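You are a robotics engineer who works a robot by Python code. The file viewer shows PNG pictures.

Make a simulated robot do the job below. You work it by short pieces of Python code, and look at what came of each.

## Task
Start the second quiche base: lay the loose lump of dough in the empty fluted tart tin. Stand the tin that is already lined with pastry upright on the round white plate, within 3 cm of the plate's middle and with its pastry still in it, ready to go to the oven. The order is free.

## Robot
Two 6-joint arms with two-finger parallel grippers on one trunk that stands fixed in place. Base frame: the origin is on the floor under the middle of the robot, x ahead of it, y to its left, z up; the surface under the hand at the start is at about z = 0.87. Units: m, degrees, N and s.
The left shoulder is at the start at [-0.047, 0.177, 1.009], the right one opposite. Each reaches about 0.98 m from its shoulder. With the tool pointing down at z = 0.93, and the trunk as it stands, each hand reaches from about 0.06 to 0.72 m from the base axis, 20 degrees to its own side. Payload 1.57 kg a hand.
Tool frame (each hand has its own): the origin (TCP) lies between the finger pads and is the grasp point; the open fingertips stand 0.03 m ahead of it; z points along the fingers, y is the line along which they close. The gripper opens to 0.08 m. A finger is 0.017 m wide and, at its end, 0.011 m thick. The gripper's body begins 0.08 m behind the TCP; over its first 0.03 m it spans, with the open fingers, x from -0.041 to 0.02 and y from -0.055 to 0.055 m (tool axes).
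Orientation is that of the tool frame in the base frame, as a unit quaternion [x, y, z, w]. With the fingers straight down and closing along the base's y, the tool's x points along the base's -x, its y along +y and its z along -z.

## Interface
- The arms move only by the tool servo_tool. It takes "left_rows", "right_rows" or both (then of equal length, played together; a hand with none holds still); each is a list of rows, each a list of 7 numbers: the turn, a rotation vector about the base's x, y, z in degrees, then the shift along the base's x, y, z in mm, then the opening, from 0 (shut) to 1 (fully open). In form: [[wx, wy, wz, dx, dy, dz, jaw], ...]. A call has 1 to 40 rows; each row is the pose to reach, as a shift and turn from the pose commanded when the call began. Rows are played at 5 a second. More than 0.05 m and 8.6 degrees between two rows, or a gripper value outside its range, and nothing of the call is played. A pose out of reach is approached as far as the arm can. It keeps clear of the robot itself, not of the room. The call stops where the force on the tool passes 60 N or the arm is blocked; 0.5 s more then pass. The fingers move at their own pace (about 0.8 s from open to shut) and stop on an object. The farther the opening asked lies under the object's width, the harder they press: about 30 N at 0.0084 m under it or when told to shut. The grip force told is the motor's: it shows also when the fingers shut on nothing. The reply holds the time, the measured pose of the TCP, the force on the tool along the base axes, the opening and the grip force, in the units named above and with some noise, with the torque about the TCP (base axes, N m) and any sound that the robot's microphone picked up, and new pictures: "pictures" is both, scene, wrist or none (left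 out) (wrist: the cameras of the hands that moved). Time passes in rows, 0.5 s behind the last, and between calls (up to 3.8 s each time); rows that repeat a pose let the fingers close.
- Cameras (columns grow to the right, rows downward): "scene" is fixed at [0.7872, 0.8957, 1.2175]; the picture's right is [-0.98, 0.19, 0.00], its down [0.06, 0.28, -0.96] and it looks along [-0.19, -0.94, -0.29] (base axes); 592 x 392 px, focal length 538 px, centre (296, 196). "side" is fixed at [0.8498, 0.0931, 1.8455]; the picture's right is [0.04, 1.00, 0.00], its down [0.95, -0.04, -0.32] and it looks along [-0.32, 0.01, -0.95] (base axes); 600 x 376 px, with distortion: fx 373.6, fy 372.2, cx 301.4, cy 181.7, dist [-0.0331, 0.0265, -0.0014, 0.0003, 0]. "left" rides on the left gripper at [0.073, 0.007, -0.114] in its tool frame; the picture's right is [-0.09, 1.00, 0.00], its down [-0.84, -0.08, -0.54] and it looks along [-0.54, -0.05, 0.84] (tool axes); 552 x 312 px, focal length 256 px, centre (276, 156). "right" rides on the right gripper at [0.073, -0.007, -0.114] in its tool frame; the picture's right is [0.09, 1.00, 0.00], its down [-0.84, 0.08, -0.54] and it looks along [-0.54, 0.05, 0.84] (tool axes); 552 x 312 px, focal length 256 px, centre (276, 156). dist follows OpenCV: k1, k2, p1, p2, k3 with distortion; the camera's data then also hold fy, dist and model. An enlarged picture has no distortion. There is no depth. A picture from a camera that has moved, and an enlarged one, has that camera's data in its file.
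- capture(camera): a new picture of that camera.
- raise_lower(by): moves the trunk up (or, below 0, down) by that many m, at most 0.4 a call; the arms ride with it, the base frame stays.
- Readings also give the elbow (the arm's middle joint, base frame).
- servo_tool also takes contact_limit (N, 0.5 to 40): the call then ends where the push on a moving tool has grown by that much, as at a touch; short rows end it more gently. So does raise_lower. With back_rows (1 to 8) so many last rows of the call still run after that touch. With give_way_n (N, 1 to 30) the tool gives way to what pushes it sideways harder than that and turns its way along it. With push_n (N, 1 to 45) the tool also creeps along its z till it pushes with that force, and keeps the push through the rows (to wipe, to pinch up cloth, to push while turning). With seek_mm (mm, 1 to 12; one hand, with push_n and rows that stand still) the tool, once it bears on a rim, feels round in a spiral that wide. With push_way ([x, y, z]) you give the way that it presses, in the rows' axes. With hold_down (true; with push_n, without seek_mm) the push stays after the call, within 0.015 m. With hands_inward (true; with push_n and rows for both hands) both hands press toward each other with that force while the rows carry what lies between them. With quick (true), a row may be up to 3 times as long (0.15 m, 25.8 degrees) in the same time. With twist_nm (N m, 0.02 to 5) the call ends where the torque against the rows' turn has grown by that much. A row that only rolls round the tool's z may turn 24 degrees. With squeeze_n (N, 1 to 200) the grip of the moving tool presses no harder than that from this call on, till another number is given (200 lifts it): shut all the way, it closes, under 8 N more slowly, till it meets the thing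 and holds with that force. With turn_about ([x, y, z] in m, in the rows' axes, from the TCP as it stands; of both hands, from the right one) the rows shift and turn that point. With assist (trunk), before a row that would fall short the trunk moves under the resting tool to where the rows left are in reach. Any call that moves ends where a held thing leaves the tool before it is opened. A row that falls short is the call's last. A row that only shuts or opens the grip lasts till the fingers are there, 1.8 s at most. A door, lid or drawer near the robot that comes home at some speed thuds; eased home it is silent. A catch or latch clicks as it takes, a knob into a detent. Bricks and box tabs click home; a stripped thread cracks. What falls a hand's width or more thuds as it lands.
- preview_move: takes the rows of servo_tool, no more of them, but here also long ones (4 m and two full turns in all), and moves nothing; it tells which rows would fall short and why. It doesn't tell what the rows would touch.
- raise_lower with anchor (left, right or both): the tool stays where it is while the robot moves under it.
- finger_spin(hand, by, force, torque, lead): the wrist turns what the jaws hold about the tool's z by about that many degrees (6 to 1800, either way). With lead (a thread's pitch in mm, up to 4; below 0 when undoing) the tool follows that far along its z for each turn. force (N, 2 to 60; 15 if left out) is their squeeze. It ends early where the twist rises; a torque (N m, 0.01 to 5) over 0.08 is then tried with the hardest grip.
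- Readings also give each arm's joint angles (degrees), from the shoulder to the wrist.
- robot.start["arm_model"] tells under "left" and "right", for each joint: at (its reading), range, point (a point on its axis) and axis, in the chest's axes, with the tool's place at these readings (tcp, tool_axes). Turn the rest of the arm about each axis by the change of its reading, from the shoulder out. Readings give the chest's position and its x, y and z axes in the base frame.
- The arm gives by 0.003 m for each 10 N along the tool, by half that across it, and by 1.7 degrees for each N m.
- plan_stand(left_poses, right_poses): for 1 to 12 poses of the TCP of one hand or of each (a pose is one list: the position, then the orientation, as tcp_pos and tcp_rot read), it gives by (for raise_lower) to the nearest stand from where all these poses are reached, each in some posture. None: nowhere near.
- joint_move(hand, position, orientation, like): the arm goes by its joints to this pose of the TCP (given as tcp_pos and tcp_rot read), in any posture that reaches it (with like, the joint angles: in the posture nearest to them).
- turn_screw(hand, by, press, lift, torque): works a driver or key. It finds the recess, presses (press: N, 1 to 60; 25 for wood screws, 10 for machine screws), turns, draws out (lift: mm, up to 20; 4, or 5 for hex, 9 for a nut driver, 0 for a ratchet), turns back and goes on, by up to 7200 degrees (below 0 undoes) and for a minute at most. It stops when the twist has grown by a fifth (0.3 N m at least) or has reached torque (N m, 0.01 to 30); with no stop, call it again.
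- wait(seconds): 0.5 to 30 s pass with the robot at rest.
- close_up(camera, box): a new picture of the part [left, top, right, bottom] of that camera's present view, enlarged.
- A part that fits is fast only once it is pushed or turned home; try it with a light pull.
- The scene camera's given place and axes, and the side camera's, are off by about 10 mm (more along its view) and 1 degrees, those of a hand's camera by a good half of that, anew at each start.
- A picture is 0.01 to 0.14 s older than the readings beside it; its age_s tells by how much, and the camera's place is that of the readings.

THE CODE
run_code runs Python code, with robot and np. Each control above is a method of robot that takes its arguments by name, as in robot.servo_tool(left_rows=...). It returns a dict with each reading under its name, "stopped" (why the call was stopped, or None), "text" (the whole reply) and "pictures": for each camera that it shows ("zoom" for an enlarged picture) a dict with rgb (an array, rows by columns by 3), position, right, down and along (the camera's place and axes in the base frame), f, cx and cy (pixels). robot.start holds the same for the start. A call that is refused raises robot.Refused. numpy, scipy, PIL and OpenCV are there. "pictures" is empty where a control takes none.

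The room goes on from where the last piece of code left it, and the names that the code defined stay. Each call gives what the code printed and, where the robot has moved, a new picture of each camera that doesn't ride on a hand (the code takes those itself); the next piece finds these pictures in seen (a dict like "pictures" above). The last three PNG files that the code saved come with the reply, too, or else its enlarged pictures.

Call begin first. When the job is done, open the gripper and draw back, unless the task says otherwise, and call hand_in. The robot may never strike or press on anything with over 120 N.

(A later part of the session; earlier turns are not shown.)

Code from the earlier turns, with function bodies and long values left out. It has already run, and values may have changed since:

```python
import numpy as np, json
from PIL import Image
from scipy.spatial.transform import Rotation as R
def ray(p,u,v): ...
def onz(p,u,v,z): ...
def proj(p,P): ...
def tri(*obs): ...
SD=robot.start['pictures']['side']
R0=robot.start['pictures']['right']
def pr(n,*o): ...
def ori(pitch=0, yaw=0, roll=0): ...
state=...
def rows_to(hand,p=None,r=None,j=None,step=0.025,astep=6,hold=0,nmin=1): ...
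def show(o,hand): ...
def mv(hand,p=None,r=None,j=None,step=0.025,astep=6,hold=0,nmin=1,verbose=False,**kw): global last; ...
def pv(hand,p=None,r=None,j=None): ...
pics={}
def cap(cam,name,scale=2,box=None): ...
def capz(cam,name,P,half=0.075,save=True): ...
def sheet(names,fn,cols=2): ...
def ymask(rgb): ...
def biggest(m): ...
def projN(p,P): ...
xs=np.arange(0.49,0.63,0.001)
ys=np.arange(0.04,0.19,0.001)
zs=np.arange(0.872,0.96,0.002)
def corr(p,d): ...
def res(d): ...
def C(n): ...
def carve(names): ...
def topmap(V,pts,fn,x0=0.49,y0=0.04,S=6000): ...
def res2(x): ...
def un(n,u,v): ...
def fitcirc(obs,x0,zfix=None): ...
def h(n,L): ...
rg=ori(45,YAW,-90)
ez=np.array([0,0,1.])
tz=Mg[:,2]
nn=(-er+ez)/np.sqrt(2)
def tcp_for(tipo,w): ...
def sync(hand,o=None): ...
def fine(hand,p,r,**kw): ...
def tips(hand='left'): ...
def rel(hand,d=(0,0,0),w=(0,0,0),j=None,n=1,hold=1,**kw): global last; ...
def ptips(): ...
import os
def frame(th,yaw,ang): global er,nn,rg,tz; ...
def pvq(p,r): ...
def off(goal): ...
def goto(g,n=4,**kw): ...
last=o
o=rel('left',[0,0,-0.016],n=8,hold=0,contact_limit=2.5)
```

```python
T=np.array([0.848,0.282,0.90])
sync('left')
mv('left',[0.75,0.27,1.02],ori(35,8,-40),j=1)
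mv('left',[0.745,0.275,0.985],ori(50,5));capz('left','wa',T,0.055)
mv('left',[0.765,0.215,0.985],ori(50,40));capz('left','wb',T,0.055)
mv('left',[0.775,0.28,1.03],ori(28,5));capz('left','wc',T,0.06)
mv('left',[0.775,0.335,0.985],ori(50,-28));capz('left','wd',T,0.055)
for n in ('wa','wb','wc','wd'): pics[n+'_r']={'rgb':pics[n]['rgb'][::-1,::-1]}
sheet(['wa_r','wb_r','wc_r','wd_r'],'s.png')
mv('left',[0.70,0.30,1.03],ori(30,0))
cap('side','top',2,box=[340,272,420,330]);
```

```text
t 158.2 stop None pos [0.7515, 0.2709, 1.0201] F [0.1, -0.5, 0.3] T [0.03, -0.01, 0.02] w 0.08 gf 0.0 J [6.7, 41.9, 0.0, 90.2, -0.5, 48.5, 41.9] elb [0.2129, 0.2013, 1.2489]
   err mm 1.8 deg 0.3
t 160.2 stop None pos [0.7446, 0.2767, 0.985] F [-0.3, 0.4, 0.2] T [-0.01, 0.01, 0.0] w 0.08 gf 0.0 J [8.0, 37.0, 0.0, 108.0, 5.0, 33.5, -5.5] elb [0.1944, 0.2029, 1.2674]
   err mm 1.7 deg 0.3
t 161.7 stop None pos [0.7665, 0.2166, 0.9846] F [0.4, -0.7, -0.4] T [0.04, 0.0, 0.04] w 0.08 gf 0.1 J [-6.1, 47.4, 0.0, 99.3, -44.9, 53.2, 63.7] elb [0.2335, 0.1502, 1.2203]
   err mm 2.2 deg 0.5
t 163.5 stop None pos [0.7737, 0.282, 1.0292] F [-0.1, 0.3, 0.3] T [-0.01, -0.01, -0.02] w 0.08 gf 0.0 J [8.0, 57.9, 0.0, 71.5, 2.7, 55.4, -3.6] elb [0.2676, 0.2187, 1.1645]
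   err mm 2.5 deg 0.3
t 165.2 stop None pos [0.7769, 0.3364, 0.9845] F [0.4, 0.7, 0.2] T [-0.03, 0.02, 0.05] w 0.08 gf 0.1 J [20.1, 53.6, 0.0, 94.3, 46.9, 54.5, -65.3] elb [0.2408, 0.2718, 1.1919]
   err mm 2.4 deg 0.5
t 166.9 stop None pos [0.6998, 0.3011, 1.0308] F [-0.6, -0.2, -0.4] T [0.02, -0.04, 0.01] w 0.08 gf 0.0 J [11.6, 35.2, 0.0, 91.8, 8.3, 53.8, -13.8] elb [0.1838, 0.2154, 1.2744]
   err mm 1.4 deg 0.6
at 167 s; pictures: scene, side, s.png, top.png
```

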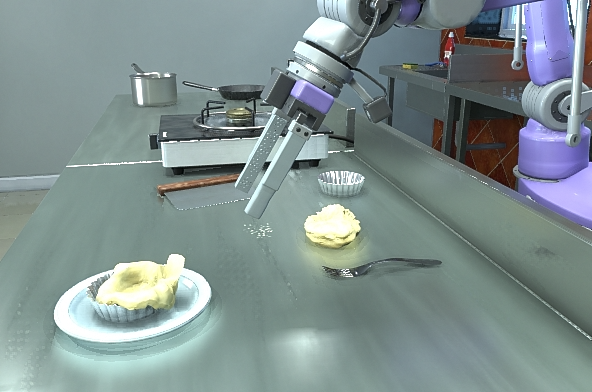

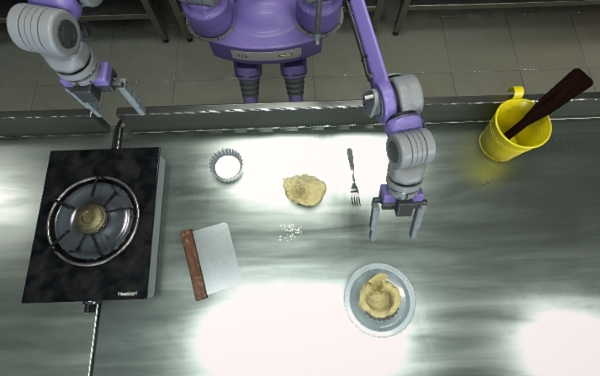

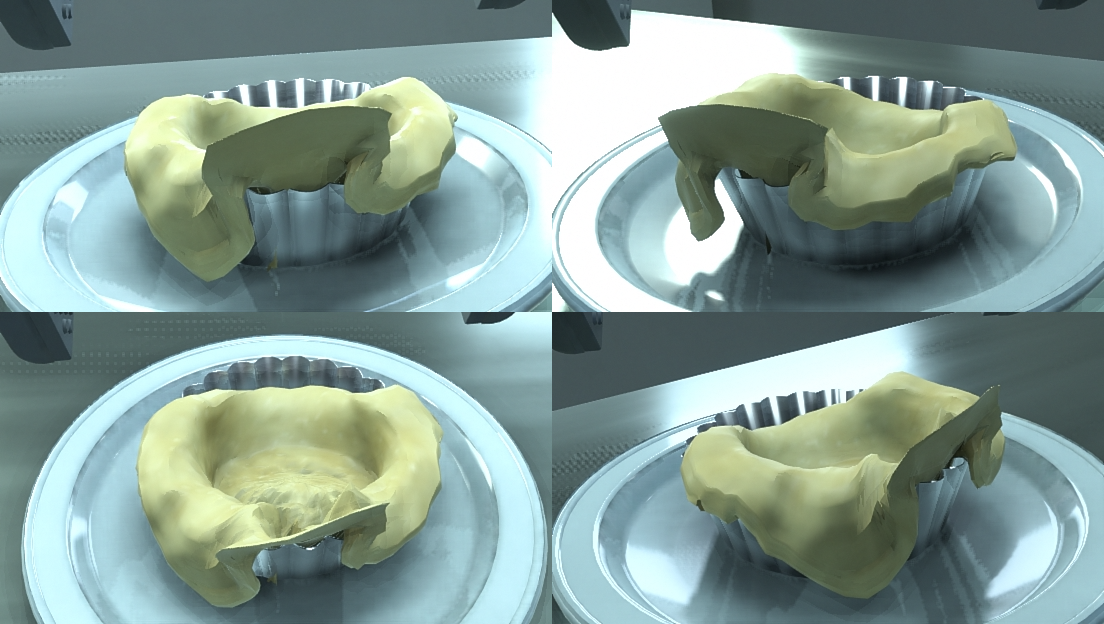

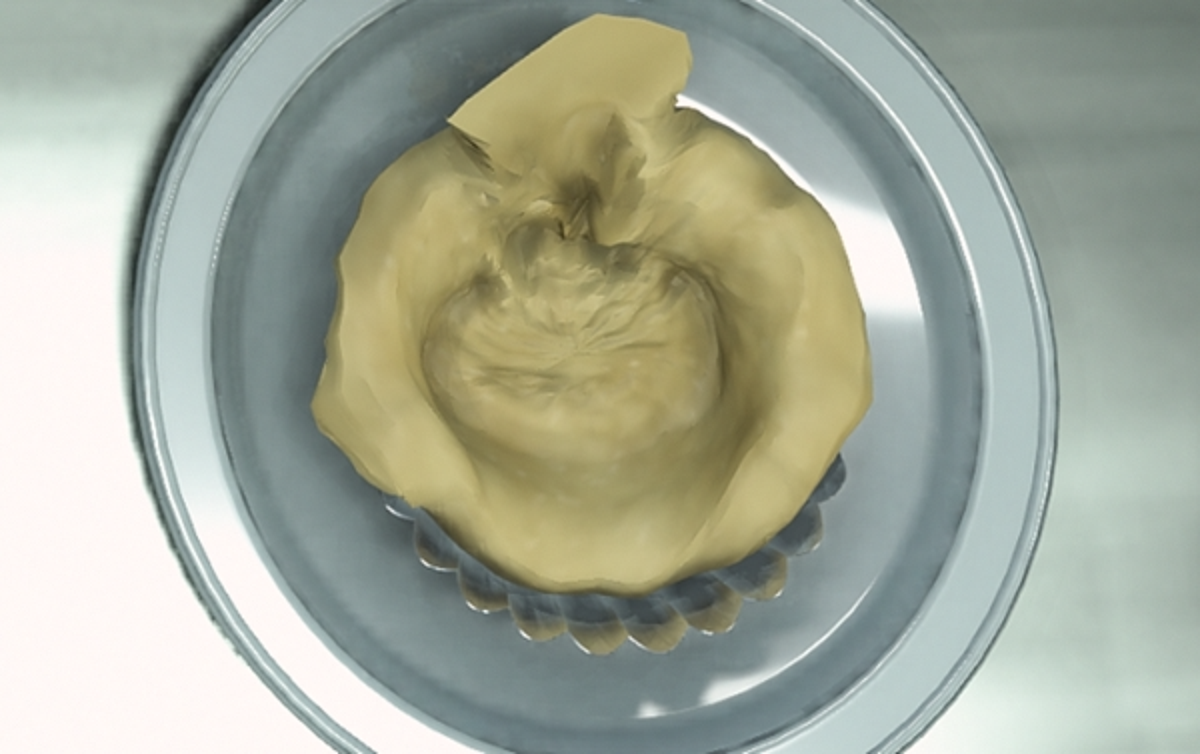

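```python
E=np.array([0.478,-0.097,0.89])
sync('left')
mv('left',[0.56,0.11,1.04],ori(5,-30))
pv('left',[0.50,-0.06,1.02],ori(0,-75))
mv('left',[0.50,-0.06,1.02],ori(0,-75));capz('left','ea',E,0.06)
pv('left',[0.50,-0.03,1.0],ori(20,-105))
mv('left',[0.50,-0.03,1.0],ori(20,-105));capz('left','eb',E,0.06)
for n in ('ea','eb'):
    im=Image.fromarray(pics[n]['rgb']);im.resize((im.width*2,im.height*2),Image.BICUBIC).save(n+'.png')
V=carve(['da','db','dc','dd','de','df','dg','dh','di','dj'])
k=np.argmin(abs(zs-0.888));I,J=np.nonzero(V[:,:,k]);P=np.c_[xs[I],ys[J]]
print('outline centre',P.mean(0))
for a in (-30,-25,-20,-15,-10,-5,0):
    u=np.array([np.cos(np.radians(a)),np.sin(np.radians(a))]);v=np.array([-u[1],u[0]]);s=''
    for t in (-0.015,-0.01,-0.005,0,0.005):
        c=np.array([0.556,0.111])+v*t;m=abs((P-c)@v)<0.0085;q=(P[m]-c)@u;s+=' %.3f: w %.4f mid %.4f |'%(t,np.ptp(q),(q.max()+q.min())/2)
    print(a,s)
```

```text
t 169.4 stop None pos [0.5595, 0.1073, 1.0406] F [0.6, 0.0, -0.8] T [-0.01, -0.01, -0.05] w 0.08 gf 0.1 J [-6.2, 24.3, 0.0, 91.4, 1.2, 79.3, -24.3] elb [0.133, 0.1618, 1.3169]
   err mm 2.8 deg 0.5
every row is in reach
t 171.3 stop None pos [0.5028, -0.0618, 1.0183] F [-0.3, -0.3, -0.1] T [0.01, -0.01, 0.0] w 0.08 gf 0.1 J [-24.9, 26.2, 0.0, 95.2, -3.0, 84.3, -50.2] elb [0.1314, 0.112, 1.3081]
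   err mm 3.7 deg 0.4
every row is in reach
t 173.0 stop None pos [0.5007, -0.0289, 0.9984] F [-1.0, -0.2, 0.7] T [-0.04, 0.02, -0.01] w 0.08 gf 0.0 J [-14.0, 24.6, 0.0, 101.7, 18.4, 84.4, -93.3] elb [0.1348, 0.1449, 1.3153]
   err mm 2.1 deg 0.5
outline centre [0.5559 0.1082]
-30  -0.015: w 0.0833 mid 0.0017 | -0.010: w 0.0860 mid 0.0011 | -0.005: w 0.0876 mid 0.0002 | 0.000: w 0.0882 mid -0.0001 | 0.005: w 0.0882 mid -0.0001 |
-25  -0.015: w 0.0832 mid 0.0016 | -0.010: w 0.0850 mid 0.0013 | -0.005: w 0.0863 mid 0.0008 | 0.000: w 0.0875 mid 0.0002 | 0.005: w 0.0875 mid 0.0002 |
-20  -0.015: w 0.0838 mid 0.0011 | -0.010: w 0.0846 mid 0.0015 | -0.005: w 0.0855 mid 0.0012 | 0.000: w 0.0867 mid 0.0011 | 0.005: w 0.0871 mid 0.0009 |
-15  -0.015: w 0.0849 mid 0.0008 | -0.010: w 0.0855 mid 0.0012 | -0.005: w 0.0864 mid 0.0016 | 0.000: w 0.0864 mid 0.0016 | 0.005: w 0.0865 mid 0.0016 |
-10  -0.015: w 0.0845 mid 0.0009 | -0.010: w 0.0863 mid 0.0011 | -0.005: w 0.0870 mid 0.0014 | 0.000: w 0.0870 mid 0.0014 | 0.005: w 0.0870 mid 0.0014 |
-5  -0.015: w 0.0854 mid 0.0011 | -0.010: w 0.0866 mid 0.0013 | -0.005: w 0.0872 mid 0.0014 | 0.000: w 0.0872 mid 0.0014 | 0.005: w 0.0875 mid 0.0016 |
0  -0.015: w 0.0840 mid 0.0020 | -0.010: w 0.0870 mid 0.0015 | -0.005: w 0.0870 mid 0.0015 | 0.000: w 0.0880 mid 0.0020 | 0.005: w 0.0880 mid 0.0020 |
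at 173 s; pictures: scene, side, ea.png, eb.png
```

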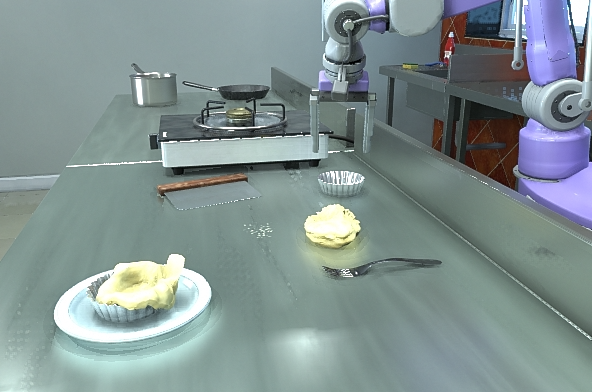

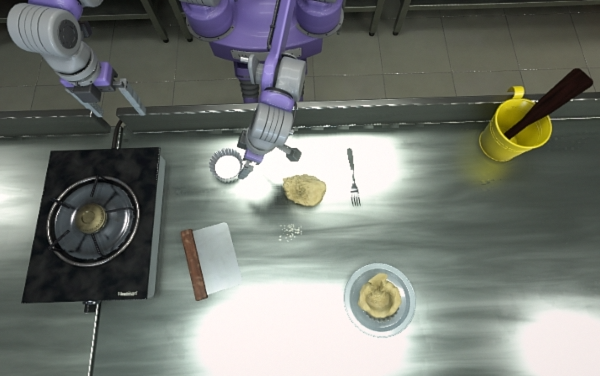

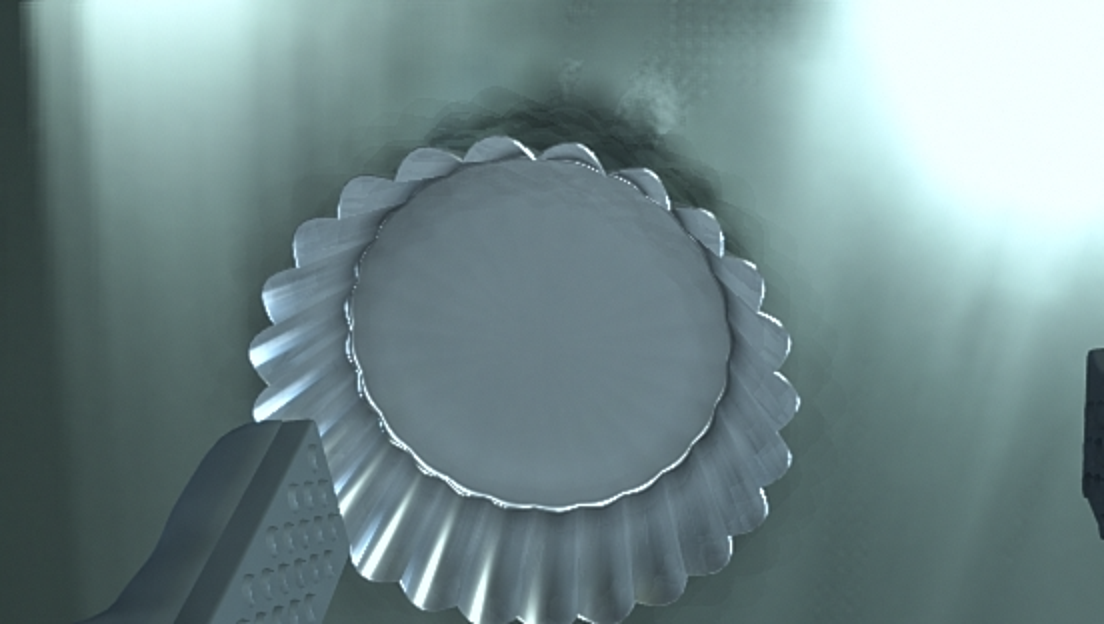

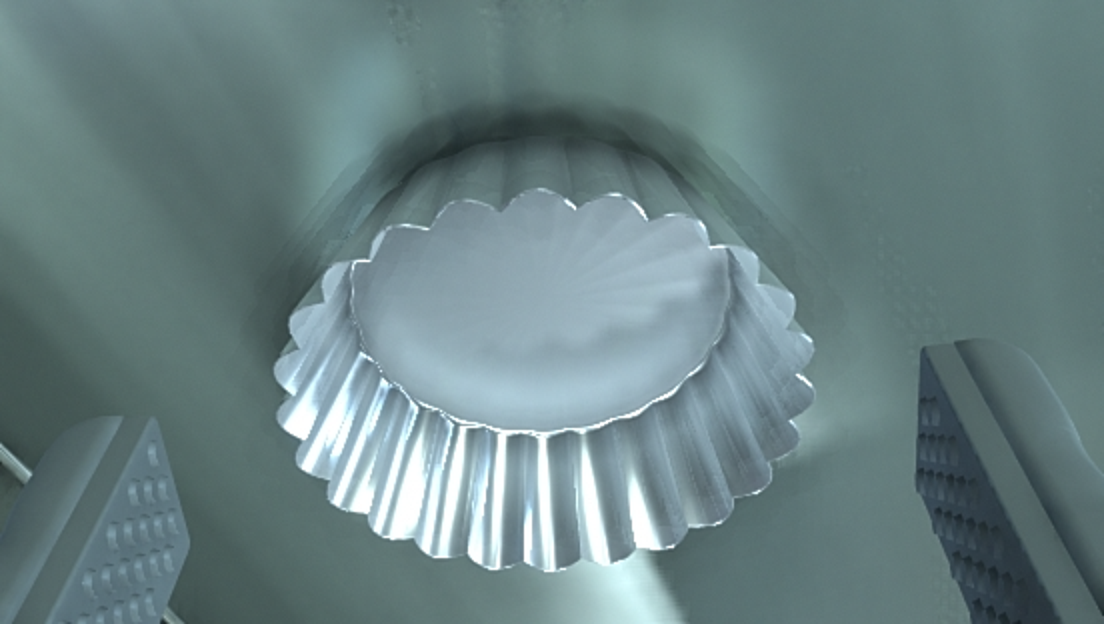

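```python
rimE=h('ea',[(502,137),(578,143),(648,170),(707,210),(790,342),(799,404),(790,462),(724,566),(668,603),(250,352),(264,292),(298,226),(350,181),(418,150),(422,609),(368,579)])+h('eb',[(540,189),(618,194),(690,215),(464,200),(394,226),(334,264),(275,370),(280,422),(340,509),(442,557),(553,571),(662,548),(757,491),(815,398),(813,346)])
cE=fitcirc(rimE,[0.478,-0.097,0.048,0.899])
flE=h('ea',[(350,325),(395,440),(555,509),(690,450),(730,330),(385,225)])+h('eb',[(352,300),(400,392),(535,434),(680,385),(729,280)])
cEf=fitcirc(flE,[0.478,-0.097,0.036,0.873])
a=-17;u=np.array([np.cos(np.radians(a)),np.sin(np.radians(a)),0]);v=np.array([-u[1],u[0],0])
DG=np.array([0.556,0.111,0])+u*0.0013-v*0.002
rg=ori(0,a-90);tz=np.array([0,0,-1.]);nn=u
mv('left',DG+ez*1.0,rg)
fine('left',DG+ez*0.945,rg,step=0.012,hold=1)
goto(DG+ez*0.932,contact_limit=4);off(DG+ez*0.932)
cap('left','b1',2,box=[140,20,410,172]);cap('scene','b1s',2,box=[280,170,400,250])
```

```text
[ 0.4767 -0.1078  0.0475  0.8981] rms mm 0.77
[ 0.4766 -0.1064  0.035   0.8753] rms mm 0.90
t 174.7 stop None pos [0.556, 0.1076, 1.0002] F [0.0, 0.0, 0.8] T [-0.06, 0.0, 0.02] w 0.08 gf 0.0 J [-6.9, 27.9, 0.0, 96.7, -1.1, 83.7, -100.1] elb [0.1507, 0.1577, 1.3037]
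   err mm 1.3 deg 0.4
t 176.1 stop None pos [0.5576, 0.1098, 0.9431] F [0.1, 0.9, -0.4] T [0.01, 0.0, 0.01] w 0.08 gf 0.1 J [-6.7, 31.2, 0.0, 105.1, -1.1, 83.6, -100.2] elb [0.1673, 0.1558, 1.2902]
   err mm 2.4 deg 0.4
t 177.5 stop None pos [0.5572, 0.1083, 0.9334] F [-0.3, -0.5, -0.3] T [0.03, -0.02, 0.01] w 0.08 gf 0.0 J [-6.6, 31.4, 0.0, 107.0, -0.5, 83.2, -100.5] elb [0.1656, 0.1551, 1.2902]
   off along -0.0014 n 0.0006 lat 0.0002
at 178 s; pictures: scene, side, b1.png, b1s.png
```

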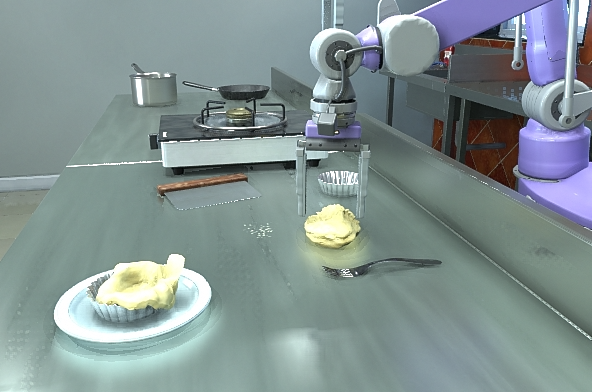

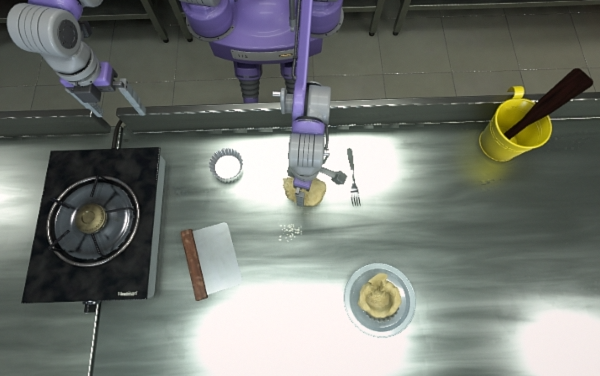

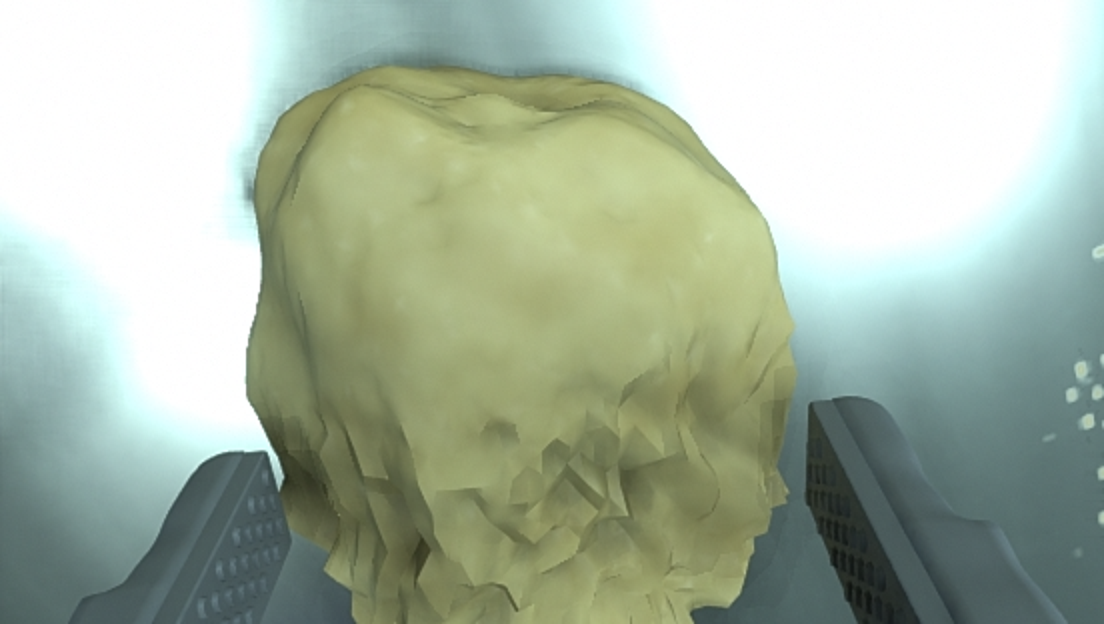

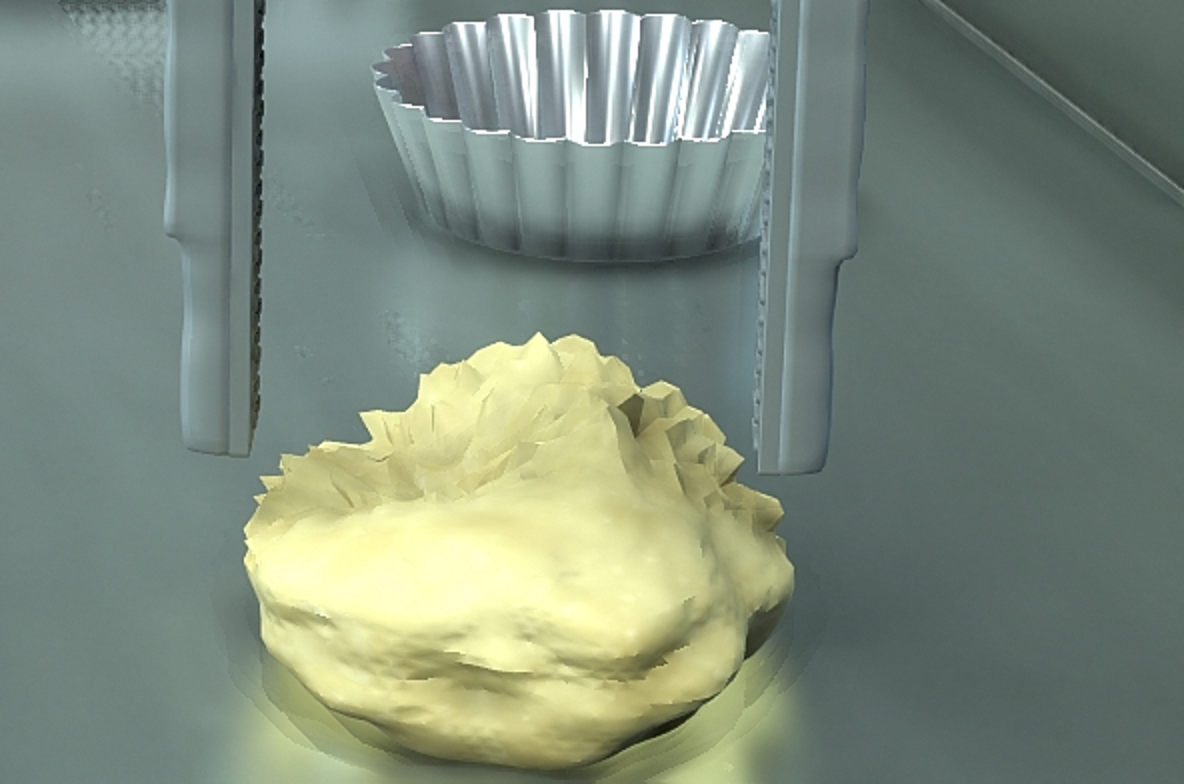

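```python
DG2=DG-u*0.0014
goto(DG2+ez*0.928,n=3);off(DG2+ez*0.928)
o=rel('left',[0,0,0.9055-last['left_tcp_pos'][2]],n=10,hold=2,contact_limit=12);off(DG2+ez*0.9055)
cap('left','b1',2,box=[140,20,410,172]);cap('scene','b1s',2,box=[280,180,400,260])
```

```text
t 178.6 stop None pos [0.5555, 0.1098, 0.928] F [0.8, -0.9, 0.2] T [0.01, -0.02, 0.0] w 0.08 gf 0.2 J [-6.6, 31.7, 0.0, 107.9, -0.6, 83.7, -100.4] elb [0.1746, 0.1571, 1.2925]
   off along 0.0000 n -0.0000 lat -0.0007
t 181.2 stop None pos [0.5545, 0.108, 0.9055] F [-0.8, 0.3, 6.2] T [0.04, 0.09, -0.02] w 0.08 gf 0.1 J [-6.6, 33.4, 0.0, 110.9, -0.7, 83.9, -100.4] elb [0.1776, 0.1539, 1.2825]
   off along 0.0000 n -0.0005 lat 0.0013
at 181 s; pictures: scene, side, b1.png, b1s.png
```

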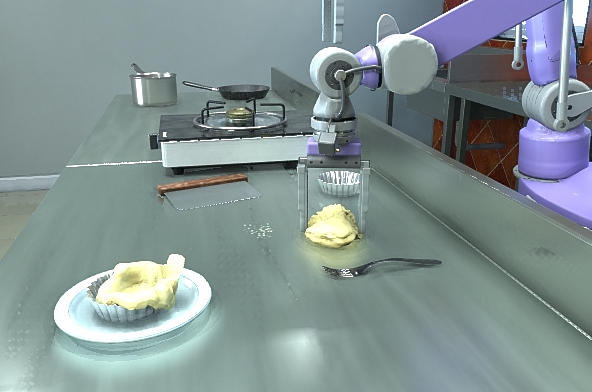

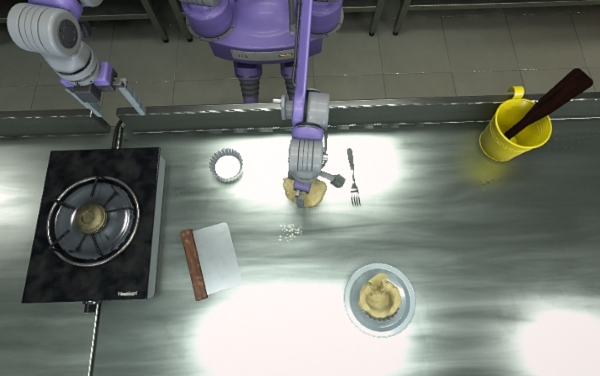

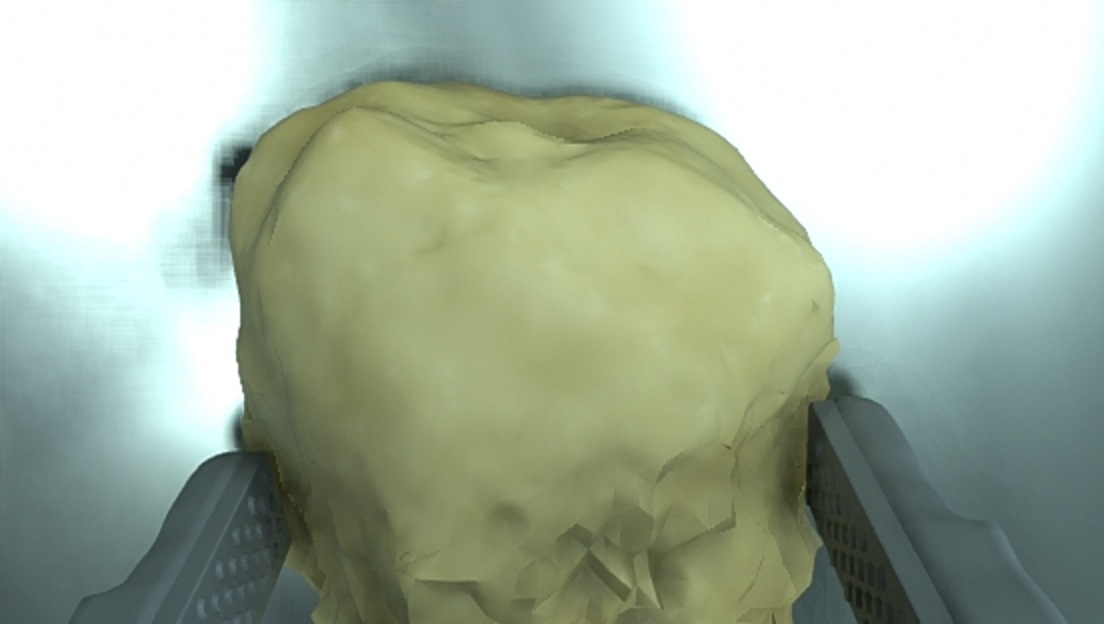

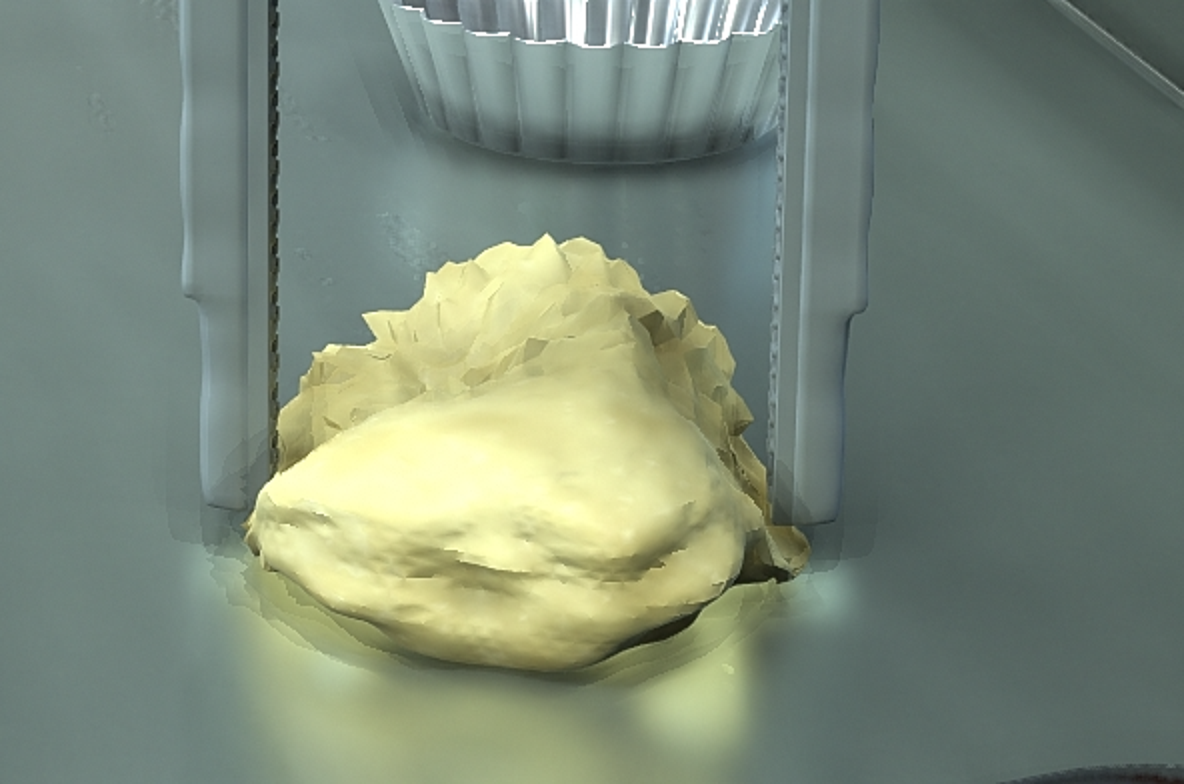

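```python
rel('left',j=0.068/0.08,n=3,hold=2,squeeze_n=12)
rel('left',j=0.058/0.08,n=3,hold=2)
cap('left','a1',1,box=[140,20,410,172]);cap('scene','a1s',1,box=[280,180,400,260])
o=robot.wait(seconds=1);last=o;show(o,'left')
sheet(['a1','a1s'],'s.png')
for n in ('a1','a1s'): os.remove(n+'.png')
```

```text
t 183.0 stop None pos [0.5542, 0.1079, 0.9056] F [-0.2, 0.6, 5.5] T [0.04, 0.12, -0.01] w 0.0683 gf 1.7 J [-6.7, 33.2, 0.0, 111.0, -0.8, 83.7, -100.3] elb [0.1791, 0.1545, 1.2836]
t 184.8 stop None pos [0.5542, 0.1083, 0.9057] F [-1.0, -0.7, 5.2] T [0.07, 0.11, 0.0] w 0.0589 gf 3.1 J [-6.7, 33.2, 0.0, 111.0, -0.9, 83.7, -100.3] elb [0.1791, 0.1545, 1.2836]
t 185.8 stop None pos [0.5543, 0.1084, 0.9057] F [-1.2, 0.2, 6.0] T [0.0, 0.06, 0.01] w 0.0589 gf 2.6 J [-6.7, 33.2, 0.0, 111.0, -0.9, 83.7, -100.3] elb [0.1791, 0.1545, 1.2836]
at 186 s; pictures: scene, side, s.png
```

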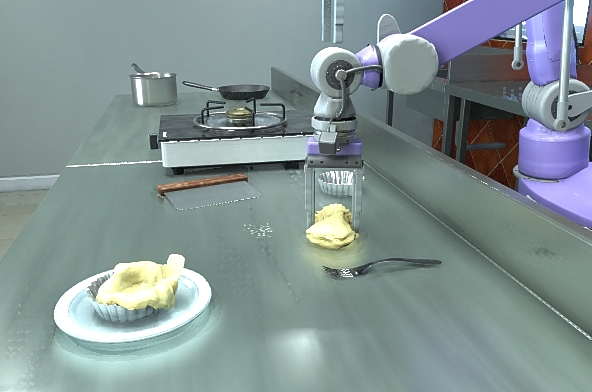

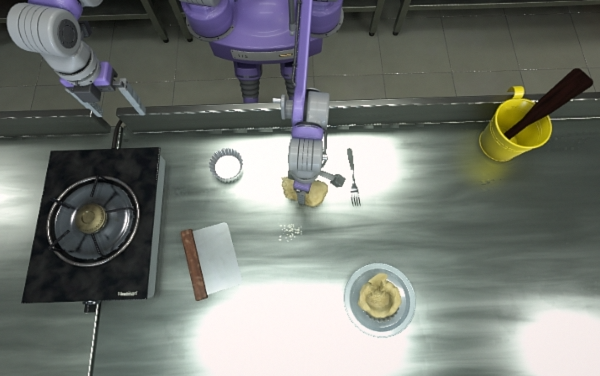

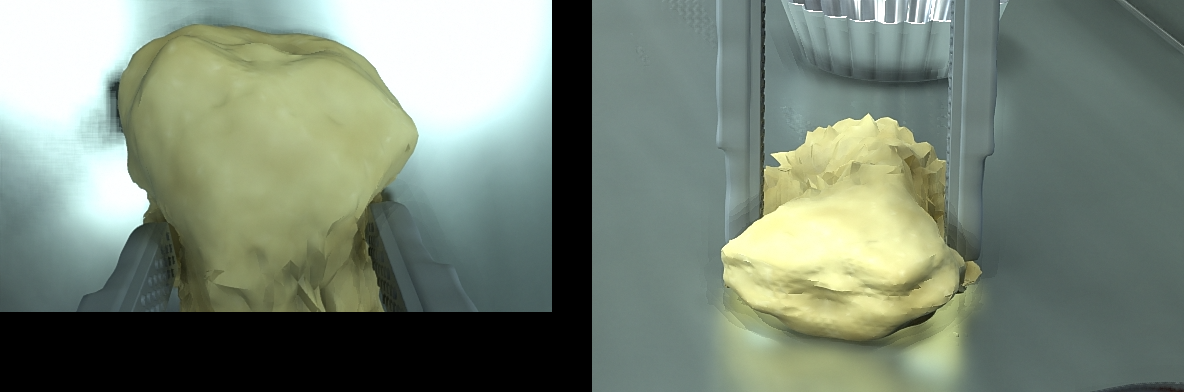

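```python
rel('left',[0,0,0.001],j=0.046/0.08,n=4,hold=1)
rel('left',[0,0,0.013],n=4,hold=3)
cap('left','a1',1,box=[140,20,410,172]);cap('scene','a1s',1,box=[280,180,400,260])
o=robot.wait(seconds=1.5);last=o;show(o,'left')
cap('left','a2',1,box=[140,20,410,172]);cap('scene','a2s',1,box=[280,180,400,260])
sheet(['a1','a1s','a2','a2s'],'s.png')
for n in ('a1','a1s','a2','a2s'): os.remove(n+'.png')
```

```text
t 187.8 stop None pos [0.5539, 0.1092, 0.9067] F [-1.4, 0.4, 3.8] T [0.04, 0.09, 0.01] w 0.0469 gf 2.7 J [-6.7, 33.2, 0.0, 110.8, -0.8, 83.8, -100.2] elb [0.1777, 0.1561, 1.2818]
t 189.3 stop None pos [0.5547, 0.1093, 0.9176] F [0.3, 0.2, -1.9] T [0.01, -0.03, -0.01] w 0.0462 gf 0.8 J [-6.6, 32.3, 0.0, 109.3, -0.7, 83.6, -100.4] elb [0.1751, 0.1546, 1.2849]
t 190.8 stop None pos [0.5547, 0.1093, 0.9176] F [-0.3, 0.3, -0.9] T [-0.01, 0.0, -0.02] w 0.0461 gf 0.7 J [-6.6, 32.3, 0.0, 109.3, -0.7, 83.6, -100.4] elb [0.1751, 0.1546, 1.2849]
at 191 s; pictures: scene, side, s.png
```

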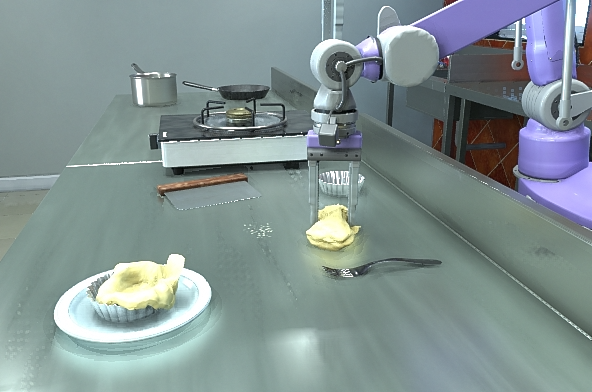

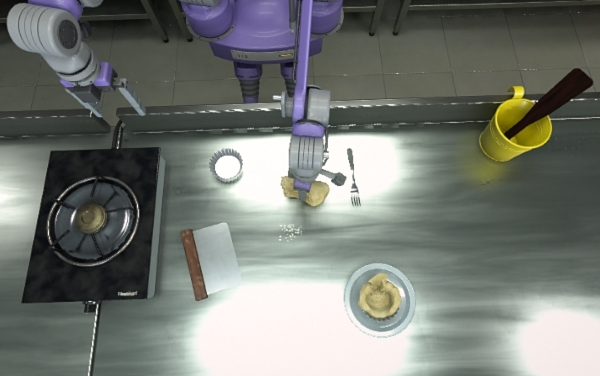

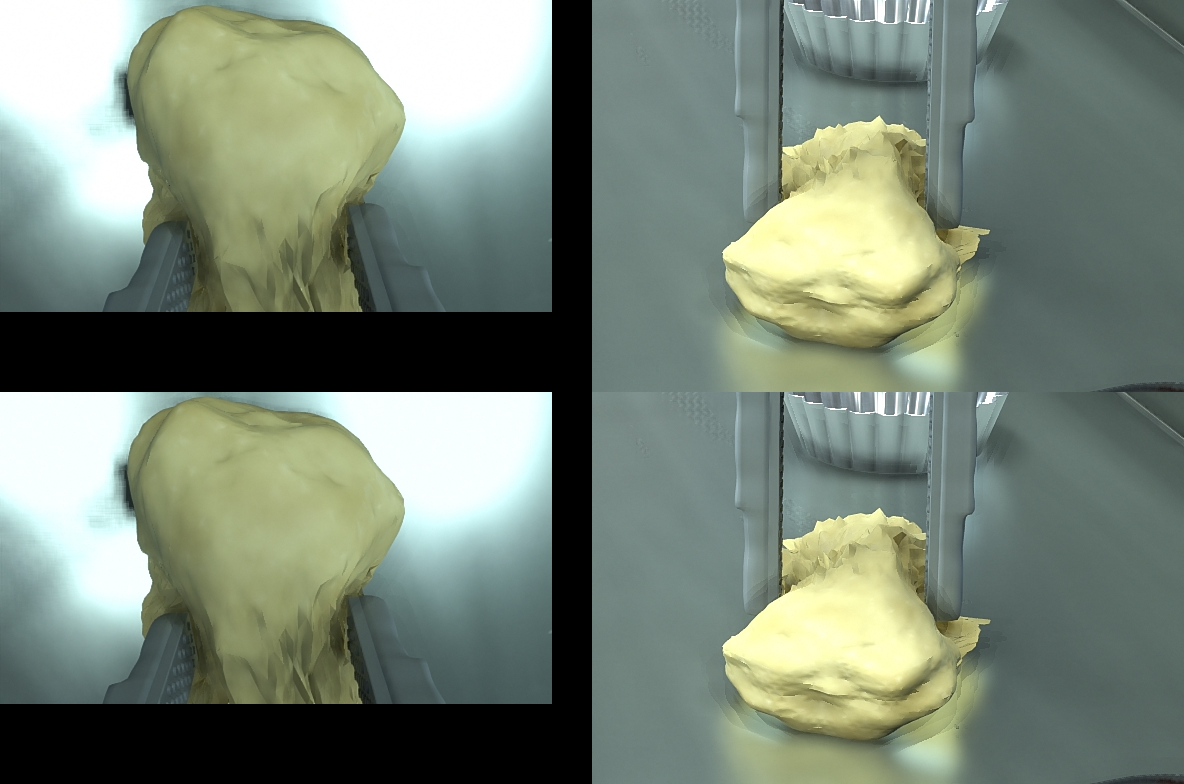

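```python
rel('left',[0,0,-0.004],j=0.07/0.08,n=4,hold=1,squeeze_n=200)
rel('left',[0,0,0.05],j=1,n=4,hold=0)
D=np.array([0.556,0.111,0.89])
mv('left',[0.562,0.13,1.03],ori(0,-107));capz('left','ha',D,0.08)
cap('scene','hs',1,box=[280,185,400,265])
mv('left',[0.50,0.125,1.06],ori(-15,-17),astep=8);capz('left','hb',D,0.075)
cap('side','ht',1,box=[255,160,355,225])
sheet(['ha','hb','hs','ht'],'s.png')
for n in ('hs','ht'): os.remove(n+'.png')
print('stove far corner',tri((R0,165,149),(SD,147,298)))
print('stove near corner',onz(SD,159,149,0.955),onz(SD,164,160,0.91))
print('splash foot',onz(SD,230,130,0.871),onz(SD,150,133,0.871),onz(SD,400,123,0.871))
for z in (0.93,0.95,0.97,1.0): print('splash top',onz(SD,230,107,z))
```

```text
t 191.9 stop None pos [0.555, 0.1103, 0.9145] F [0.2, 0.3, -0.5] T [-0.01, -0.01, -0.01] w 0.0699 gf 0.1 J [-6.5, 32.6, 0.0, 109.8, -0.7, 83.6, -100.4] elb [0.1743, 0.1587, 1.2869]
t 193.2 stop None pos [0.5539, 0.1092, 0.965] F [-0.2, 0.8, 0.3] T [0.01, 0.01, 0.01] w 0.0801 gf 0.1 J [-6.6, 29.1, 0.0, 102.4, -0.7, 83.7, -100.3] elb [0.1585, 0.1573, 1.299]
t 194.2 stop None pos [0.5635, 0.1307, 1.0308] F [0.7, 0.8, -0.1] T [-0.01, -0.01, 0.01] w 0.0801 gf 0.0 J [-4.6, 27.5, 0.0, 91.2, -0.4, 83.7, -102.3] elb [0.1521, 0.1619, 1.3061]
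   err mm 1.8 deg 0.3
t 197.3 stop None pos [0.5027, 0.1262, 1.06] F [-0.9, 0.6, 0.5] T [0.01, 0.03, 0.02] w 0.0801 gf 0.1 J [-6.9, 26.4, 0.0, 88.0, -3.5, 98.5, -10.0] elb [0.1427, 0.1589, 1.3087]
   err mm 3.0 deg 0.4
stove far corner (array([ 0.816 , -0.3375,  0.7847]), [0.009247514821901372, 0.009247514821901138])
stove near corner [ 0.4498 -0.2613  0.955 ] [ 0.4626 -0.263   0.91  ]
splash foot [ 0.3604 -0.0936  0.871 ] [ 0.3604 -0.3251  0.871 ] [0.3574 0.3996 0.871 ]
splash top [ 0.3192 -0.0838  0.93  ]
splash top [ 0.3308 -0.08    0.95  ]
splash top [ 0.3424 -0.0761  0.97  ]
splash top [ 0.3597 -0.0703  1.    ]
at 197 s; pictures: scene, side, s.png
```

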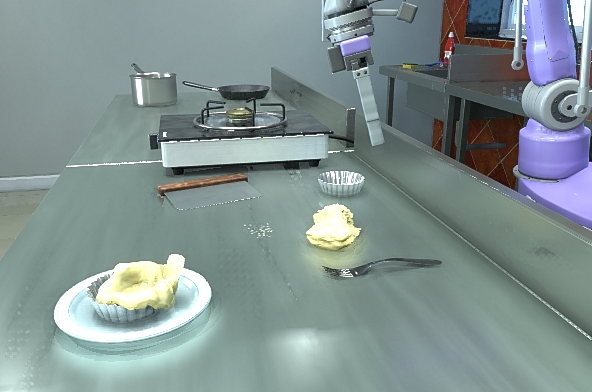

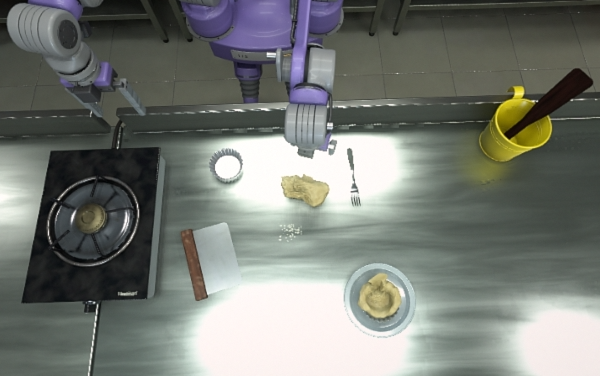

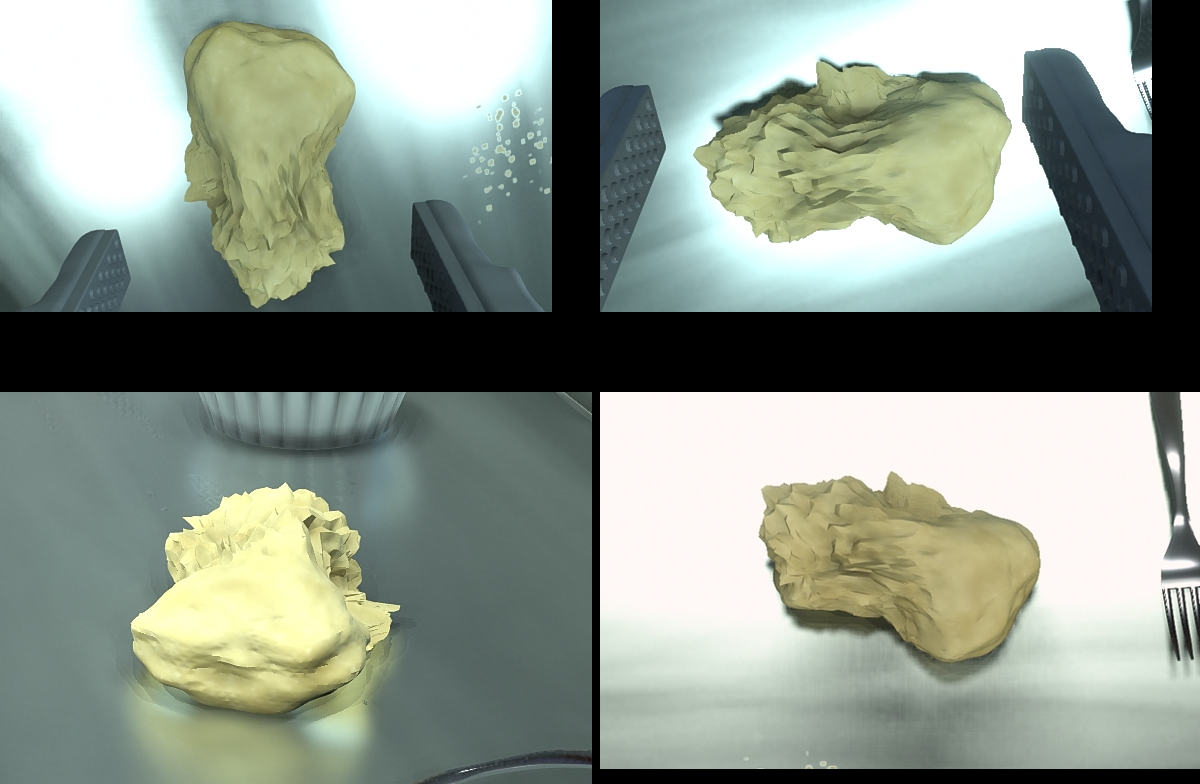

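```python
xs=np.arange(0.49,0.63,0.001);ys=np.arange(0.03,0.19,0.001);zs=np.arange(0.872,0.93,0.002)
G=np.stack(np.meshgrid(xs,ys,zs,indexing='ij'),-1).reshape(-1,3)
ok=np.ones(len(G),bool)
for n in ('ha','hb'):
    p=C(n);m=biggest(ymask(p['rgb']));uu,vv=projN(p,G);H,Wd=m.shape
    ins=(uu>=0)&(uu<Wd-1)&(vv>=0)&(vv<H-1);ok&=ins
    ok[ins]&=m[np.round(vv[ins]).astype(int),np.round(uu[ins]).astype(int)]
V=ok.reshape(len(xs),len(ys),len(zs))
for z in (0.882,0.89,0.898):
    k=np.argmin(abs(zs-z));I,J=np.nonzero(V[:,:,k]);P=np.c_[xs[I],ys[J]]-[0.556,0.111]
    pu,pvv=P@u[:2],P@v[:2];print(z,'centre u,v %.4f %.4f'%(pu.mean(),pvv.mean()),'v range %.4f %.4f'%(pvv.min(),pvv.max()))
    print('   ',[(round(t,3),round(pu[abs(pvv-t)<0.002].min(),3),round(pu[abs(pvv-t)<0.002].max(),3)) for t in np.arange(-0.06,0.061,0.015) if (abs(pvv-t)<0.002).any()])
TH=45
def cradle(c,gapL,gapR,tipz,yaw=73,th=TH):
    vv=np.array([np.cos(np.radians(yaw)),np.sin(np.radians(yaw)),0])
    rL=ori(th,yaw-180);rR=ori(th,yaw,180)
    c=np.array([c[0],c[1],tipz])
    return {'left':(c+vv*gapL-rL.apply([0,0,0.03]),rL),'right':(c-vv*gapR-rR.apply([0,0,0.03]),rR)}
def rows2(T,j=None,n=None,step=0.02,astep=6,hold=0):
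    out={};N=1;dd={}
    for hnd,(p,r) in T.items():
        dp=np.array(p)-np.array(last[hnd+'_tcp_pos']);w=(r*R.from_quat(last[hnd+'_tcp_rot']).inv()).as_rotvec(degrees=True)
        dd[hnd]=(dp,w);N=max(N,int(np.ceil(np.linalg.norm(dp)/step)),int(np.ceil(np.linalg.norm(w)/astep)))
    N=max(N,n or 1)
    for hnd,(dp,w) in dd.items():
        j0=state[hnd]['j'];jj=j0 if j is None else j
        rows=[[float(x) for x in (*(w*k/N),*(dp*1000*k/N),j0+(jj-j0)*k/N)] for k in range(1,N+1)]
        out[hnd+'_rows']=rows+[rows[-1]]*hold
    return out
def mv2(T,j=None,n=None,step=0.02,astep=6,hold=1,**kw):
    global last
    o=robot.servo_tool(**rows2(T,j,n,step,astep,hold),**kw);last=o
    for hnd,(p,r) in T.items():
        if j is not None: state[hnd]['j']=j
        sync(hnd,o);show(o,hnd);print('    ',hnd,'err mm',np.round((np.array(o[hnd+'_tcp_pos'])-p)*1000,1),'deg %.1f'%np.degrees((r*R.from_quat(o[hnd+'_tcp_rot']).inv()).magnitude()))
    for l in o['text'].split('\n'):
        if any(k in l for k in('reach','stopped','sound','heard')): print('!!',l)
    return o
def pv2(T): print(robot.preview_move(**rows2(T,step=0.04,astep=8))['text'][:600])
pv2(cradle((0.556,0.111),0.085,0.085,0.98))
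pv2(cradle((0.556,0.111),0.03,0.03,0.878))
pv2(cradle((0.4767,-0.107),0.03,0.03,0.90))
pv2(cradle((0.4767,-0.107),0.03,0.03,0.90,yaw=90))
pv2(cradle((0.4767,-0.107),0.08,0.08,0.96,yaw=90))
```

```text
0.882 centre u,v -0.0015 -0.0052 v range -0.0786 0.0601
    [(np.float64(-0.06), np.float64(-0.023), np.float64(0.026)), (np.float64(-0.045), np.float64(-0.027), np.float64(0.033)), (np.float64(-0.03), np.float64(-0.031), np.float64(0.028)), (np.float64(-0.015), np.float64(-0.044), np.float64(0.027)), (np.float64(0.0), np.float64(-0.041), np.float64(0.028)), (np.float64(0.015), np.float64(-0.035), np.float64(0.035)), (np.float64(0.03), np.float64(-0.032), np.float64(0.038)), (np.float64(0.045), np.float64(-0.03), np.float64(0.03)), (np.float64(0.06), np.float64(-0.019), np.float64(-0.004))]
0.89 centre u,v -0.0023 -0.0042 v range -0.0763 0.0604
    [(np.float64(-0.06), np.float64(-0.025), np.float64(0.022)), (np.float64(-0.045), np.float64(-0.029), np.float64(0.032)), (np.float64(-0.03), np.float64(-0.032), np.float64(0.03)), (np.float64(-0.015), np.float64(-0.043), np.float64(0.027)), (np.float64(0.0), np.float64(-0.041), np.float64(0.025)), (np.float64(0.015), np.float64(-0.035), np.float64(0.033)), (np.float64(0.03), np.float64(-0.034), np.float64(0.038)), (np.float64(0.045), np.float64(-0.032), np.float64(0.03)), (np.float64(0.06), np.float64(-0.016), np.float64(-0.007))]
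0.898 centre u,v -0.0027 -0.0034 v range -0.0737 0.0585
    [(np.float64(-0.06), np.float64(-0.022), np.float64(0.015)), (np.float64(-0.045), np.float64(-0.029), np.float64(0.03)), (np.float64(-0.03), np.float64(-0.032), np.float64(0.03)), (np.float64(-0.015), np.float64(-0.031), np.float64(0.027)), (np.float64(0.0), np.float64(-0.038), np.float64(0.023)), (np.float64(0.015), np.float64(-0.036), np.float64(0.031)), (np.float64(0.03), np.float64(-0.033), np.float64(0.037)), (np.float64(0.045), np.float64(-0.031), np.float64(0.029)), (np.float64(0.06), np.float64(-0.015), np.float64(-0.012))]
every row is in reach
every row is in reach
every row is in reach
every row is in reach
every row is in reach
at 197 s; pictures: scene, side
```

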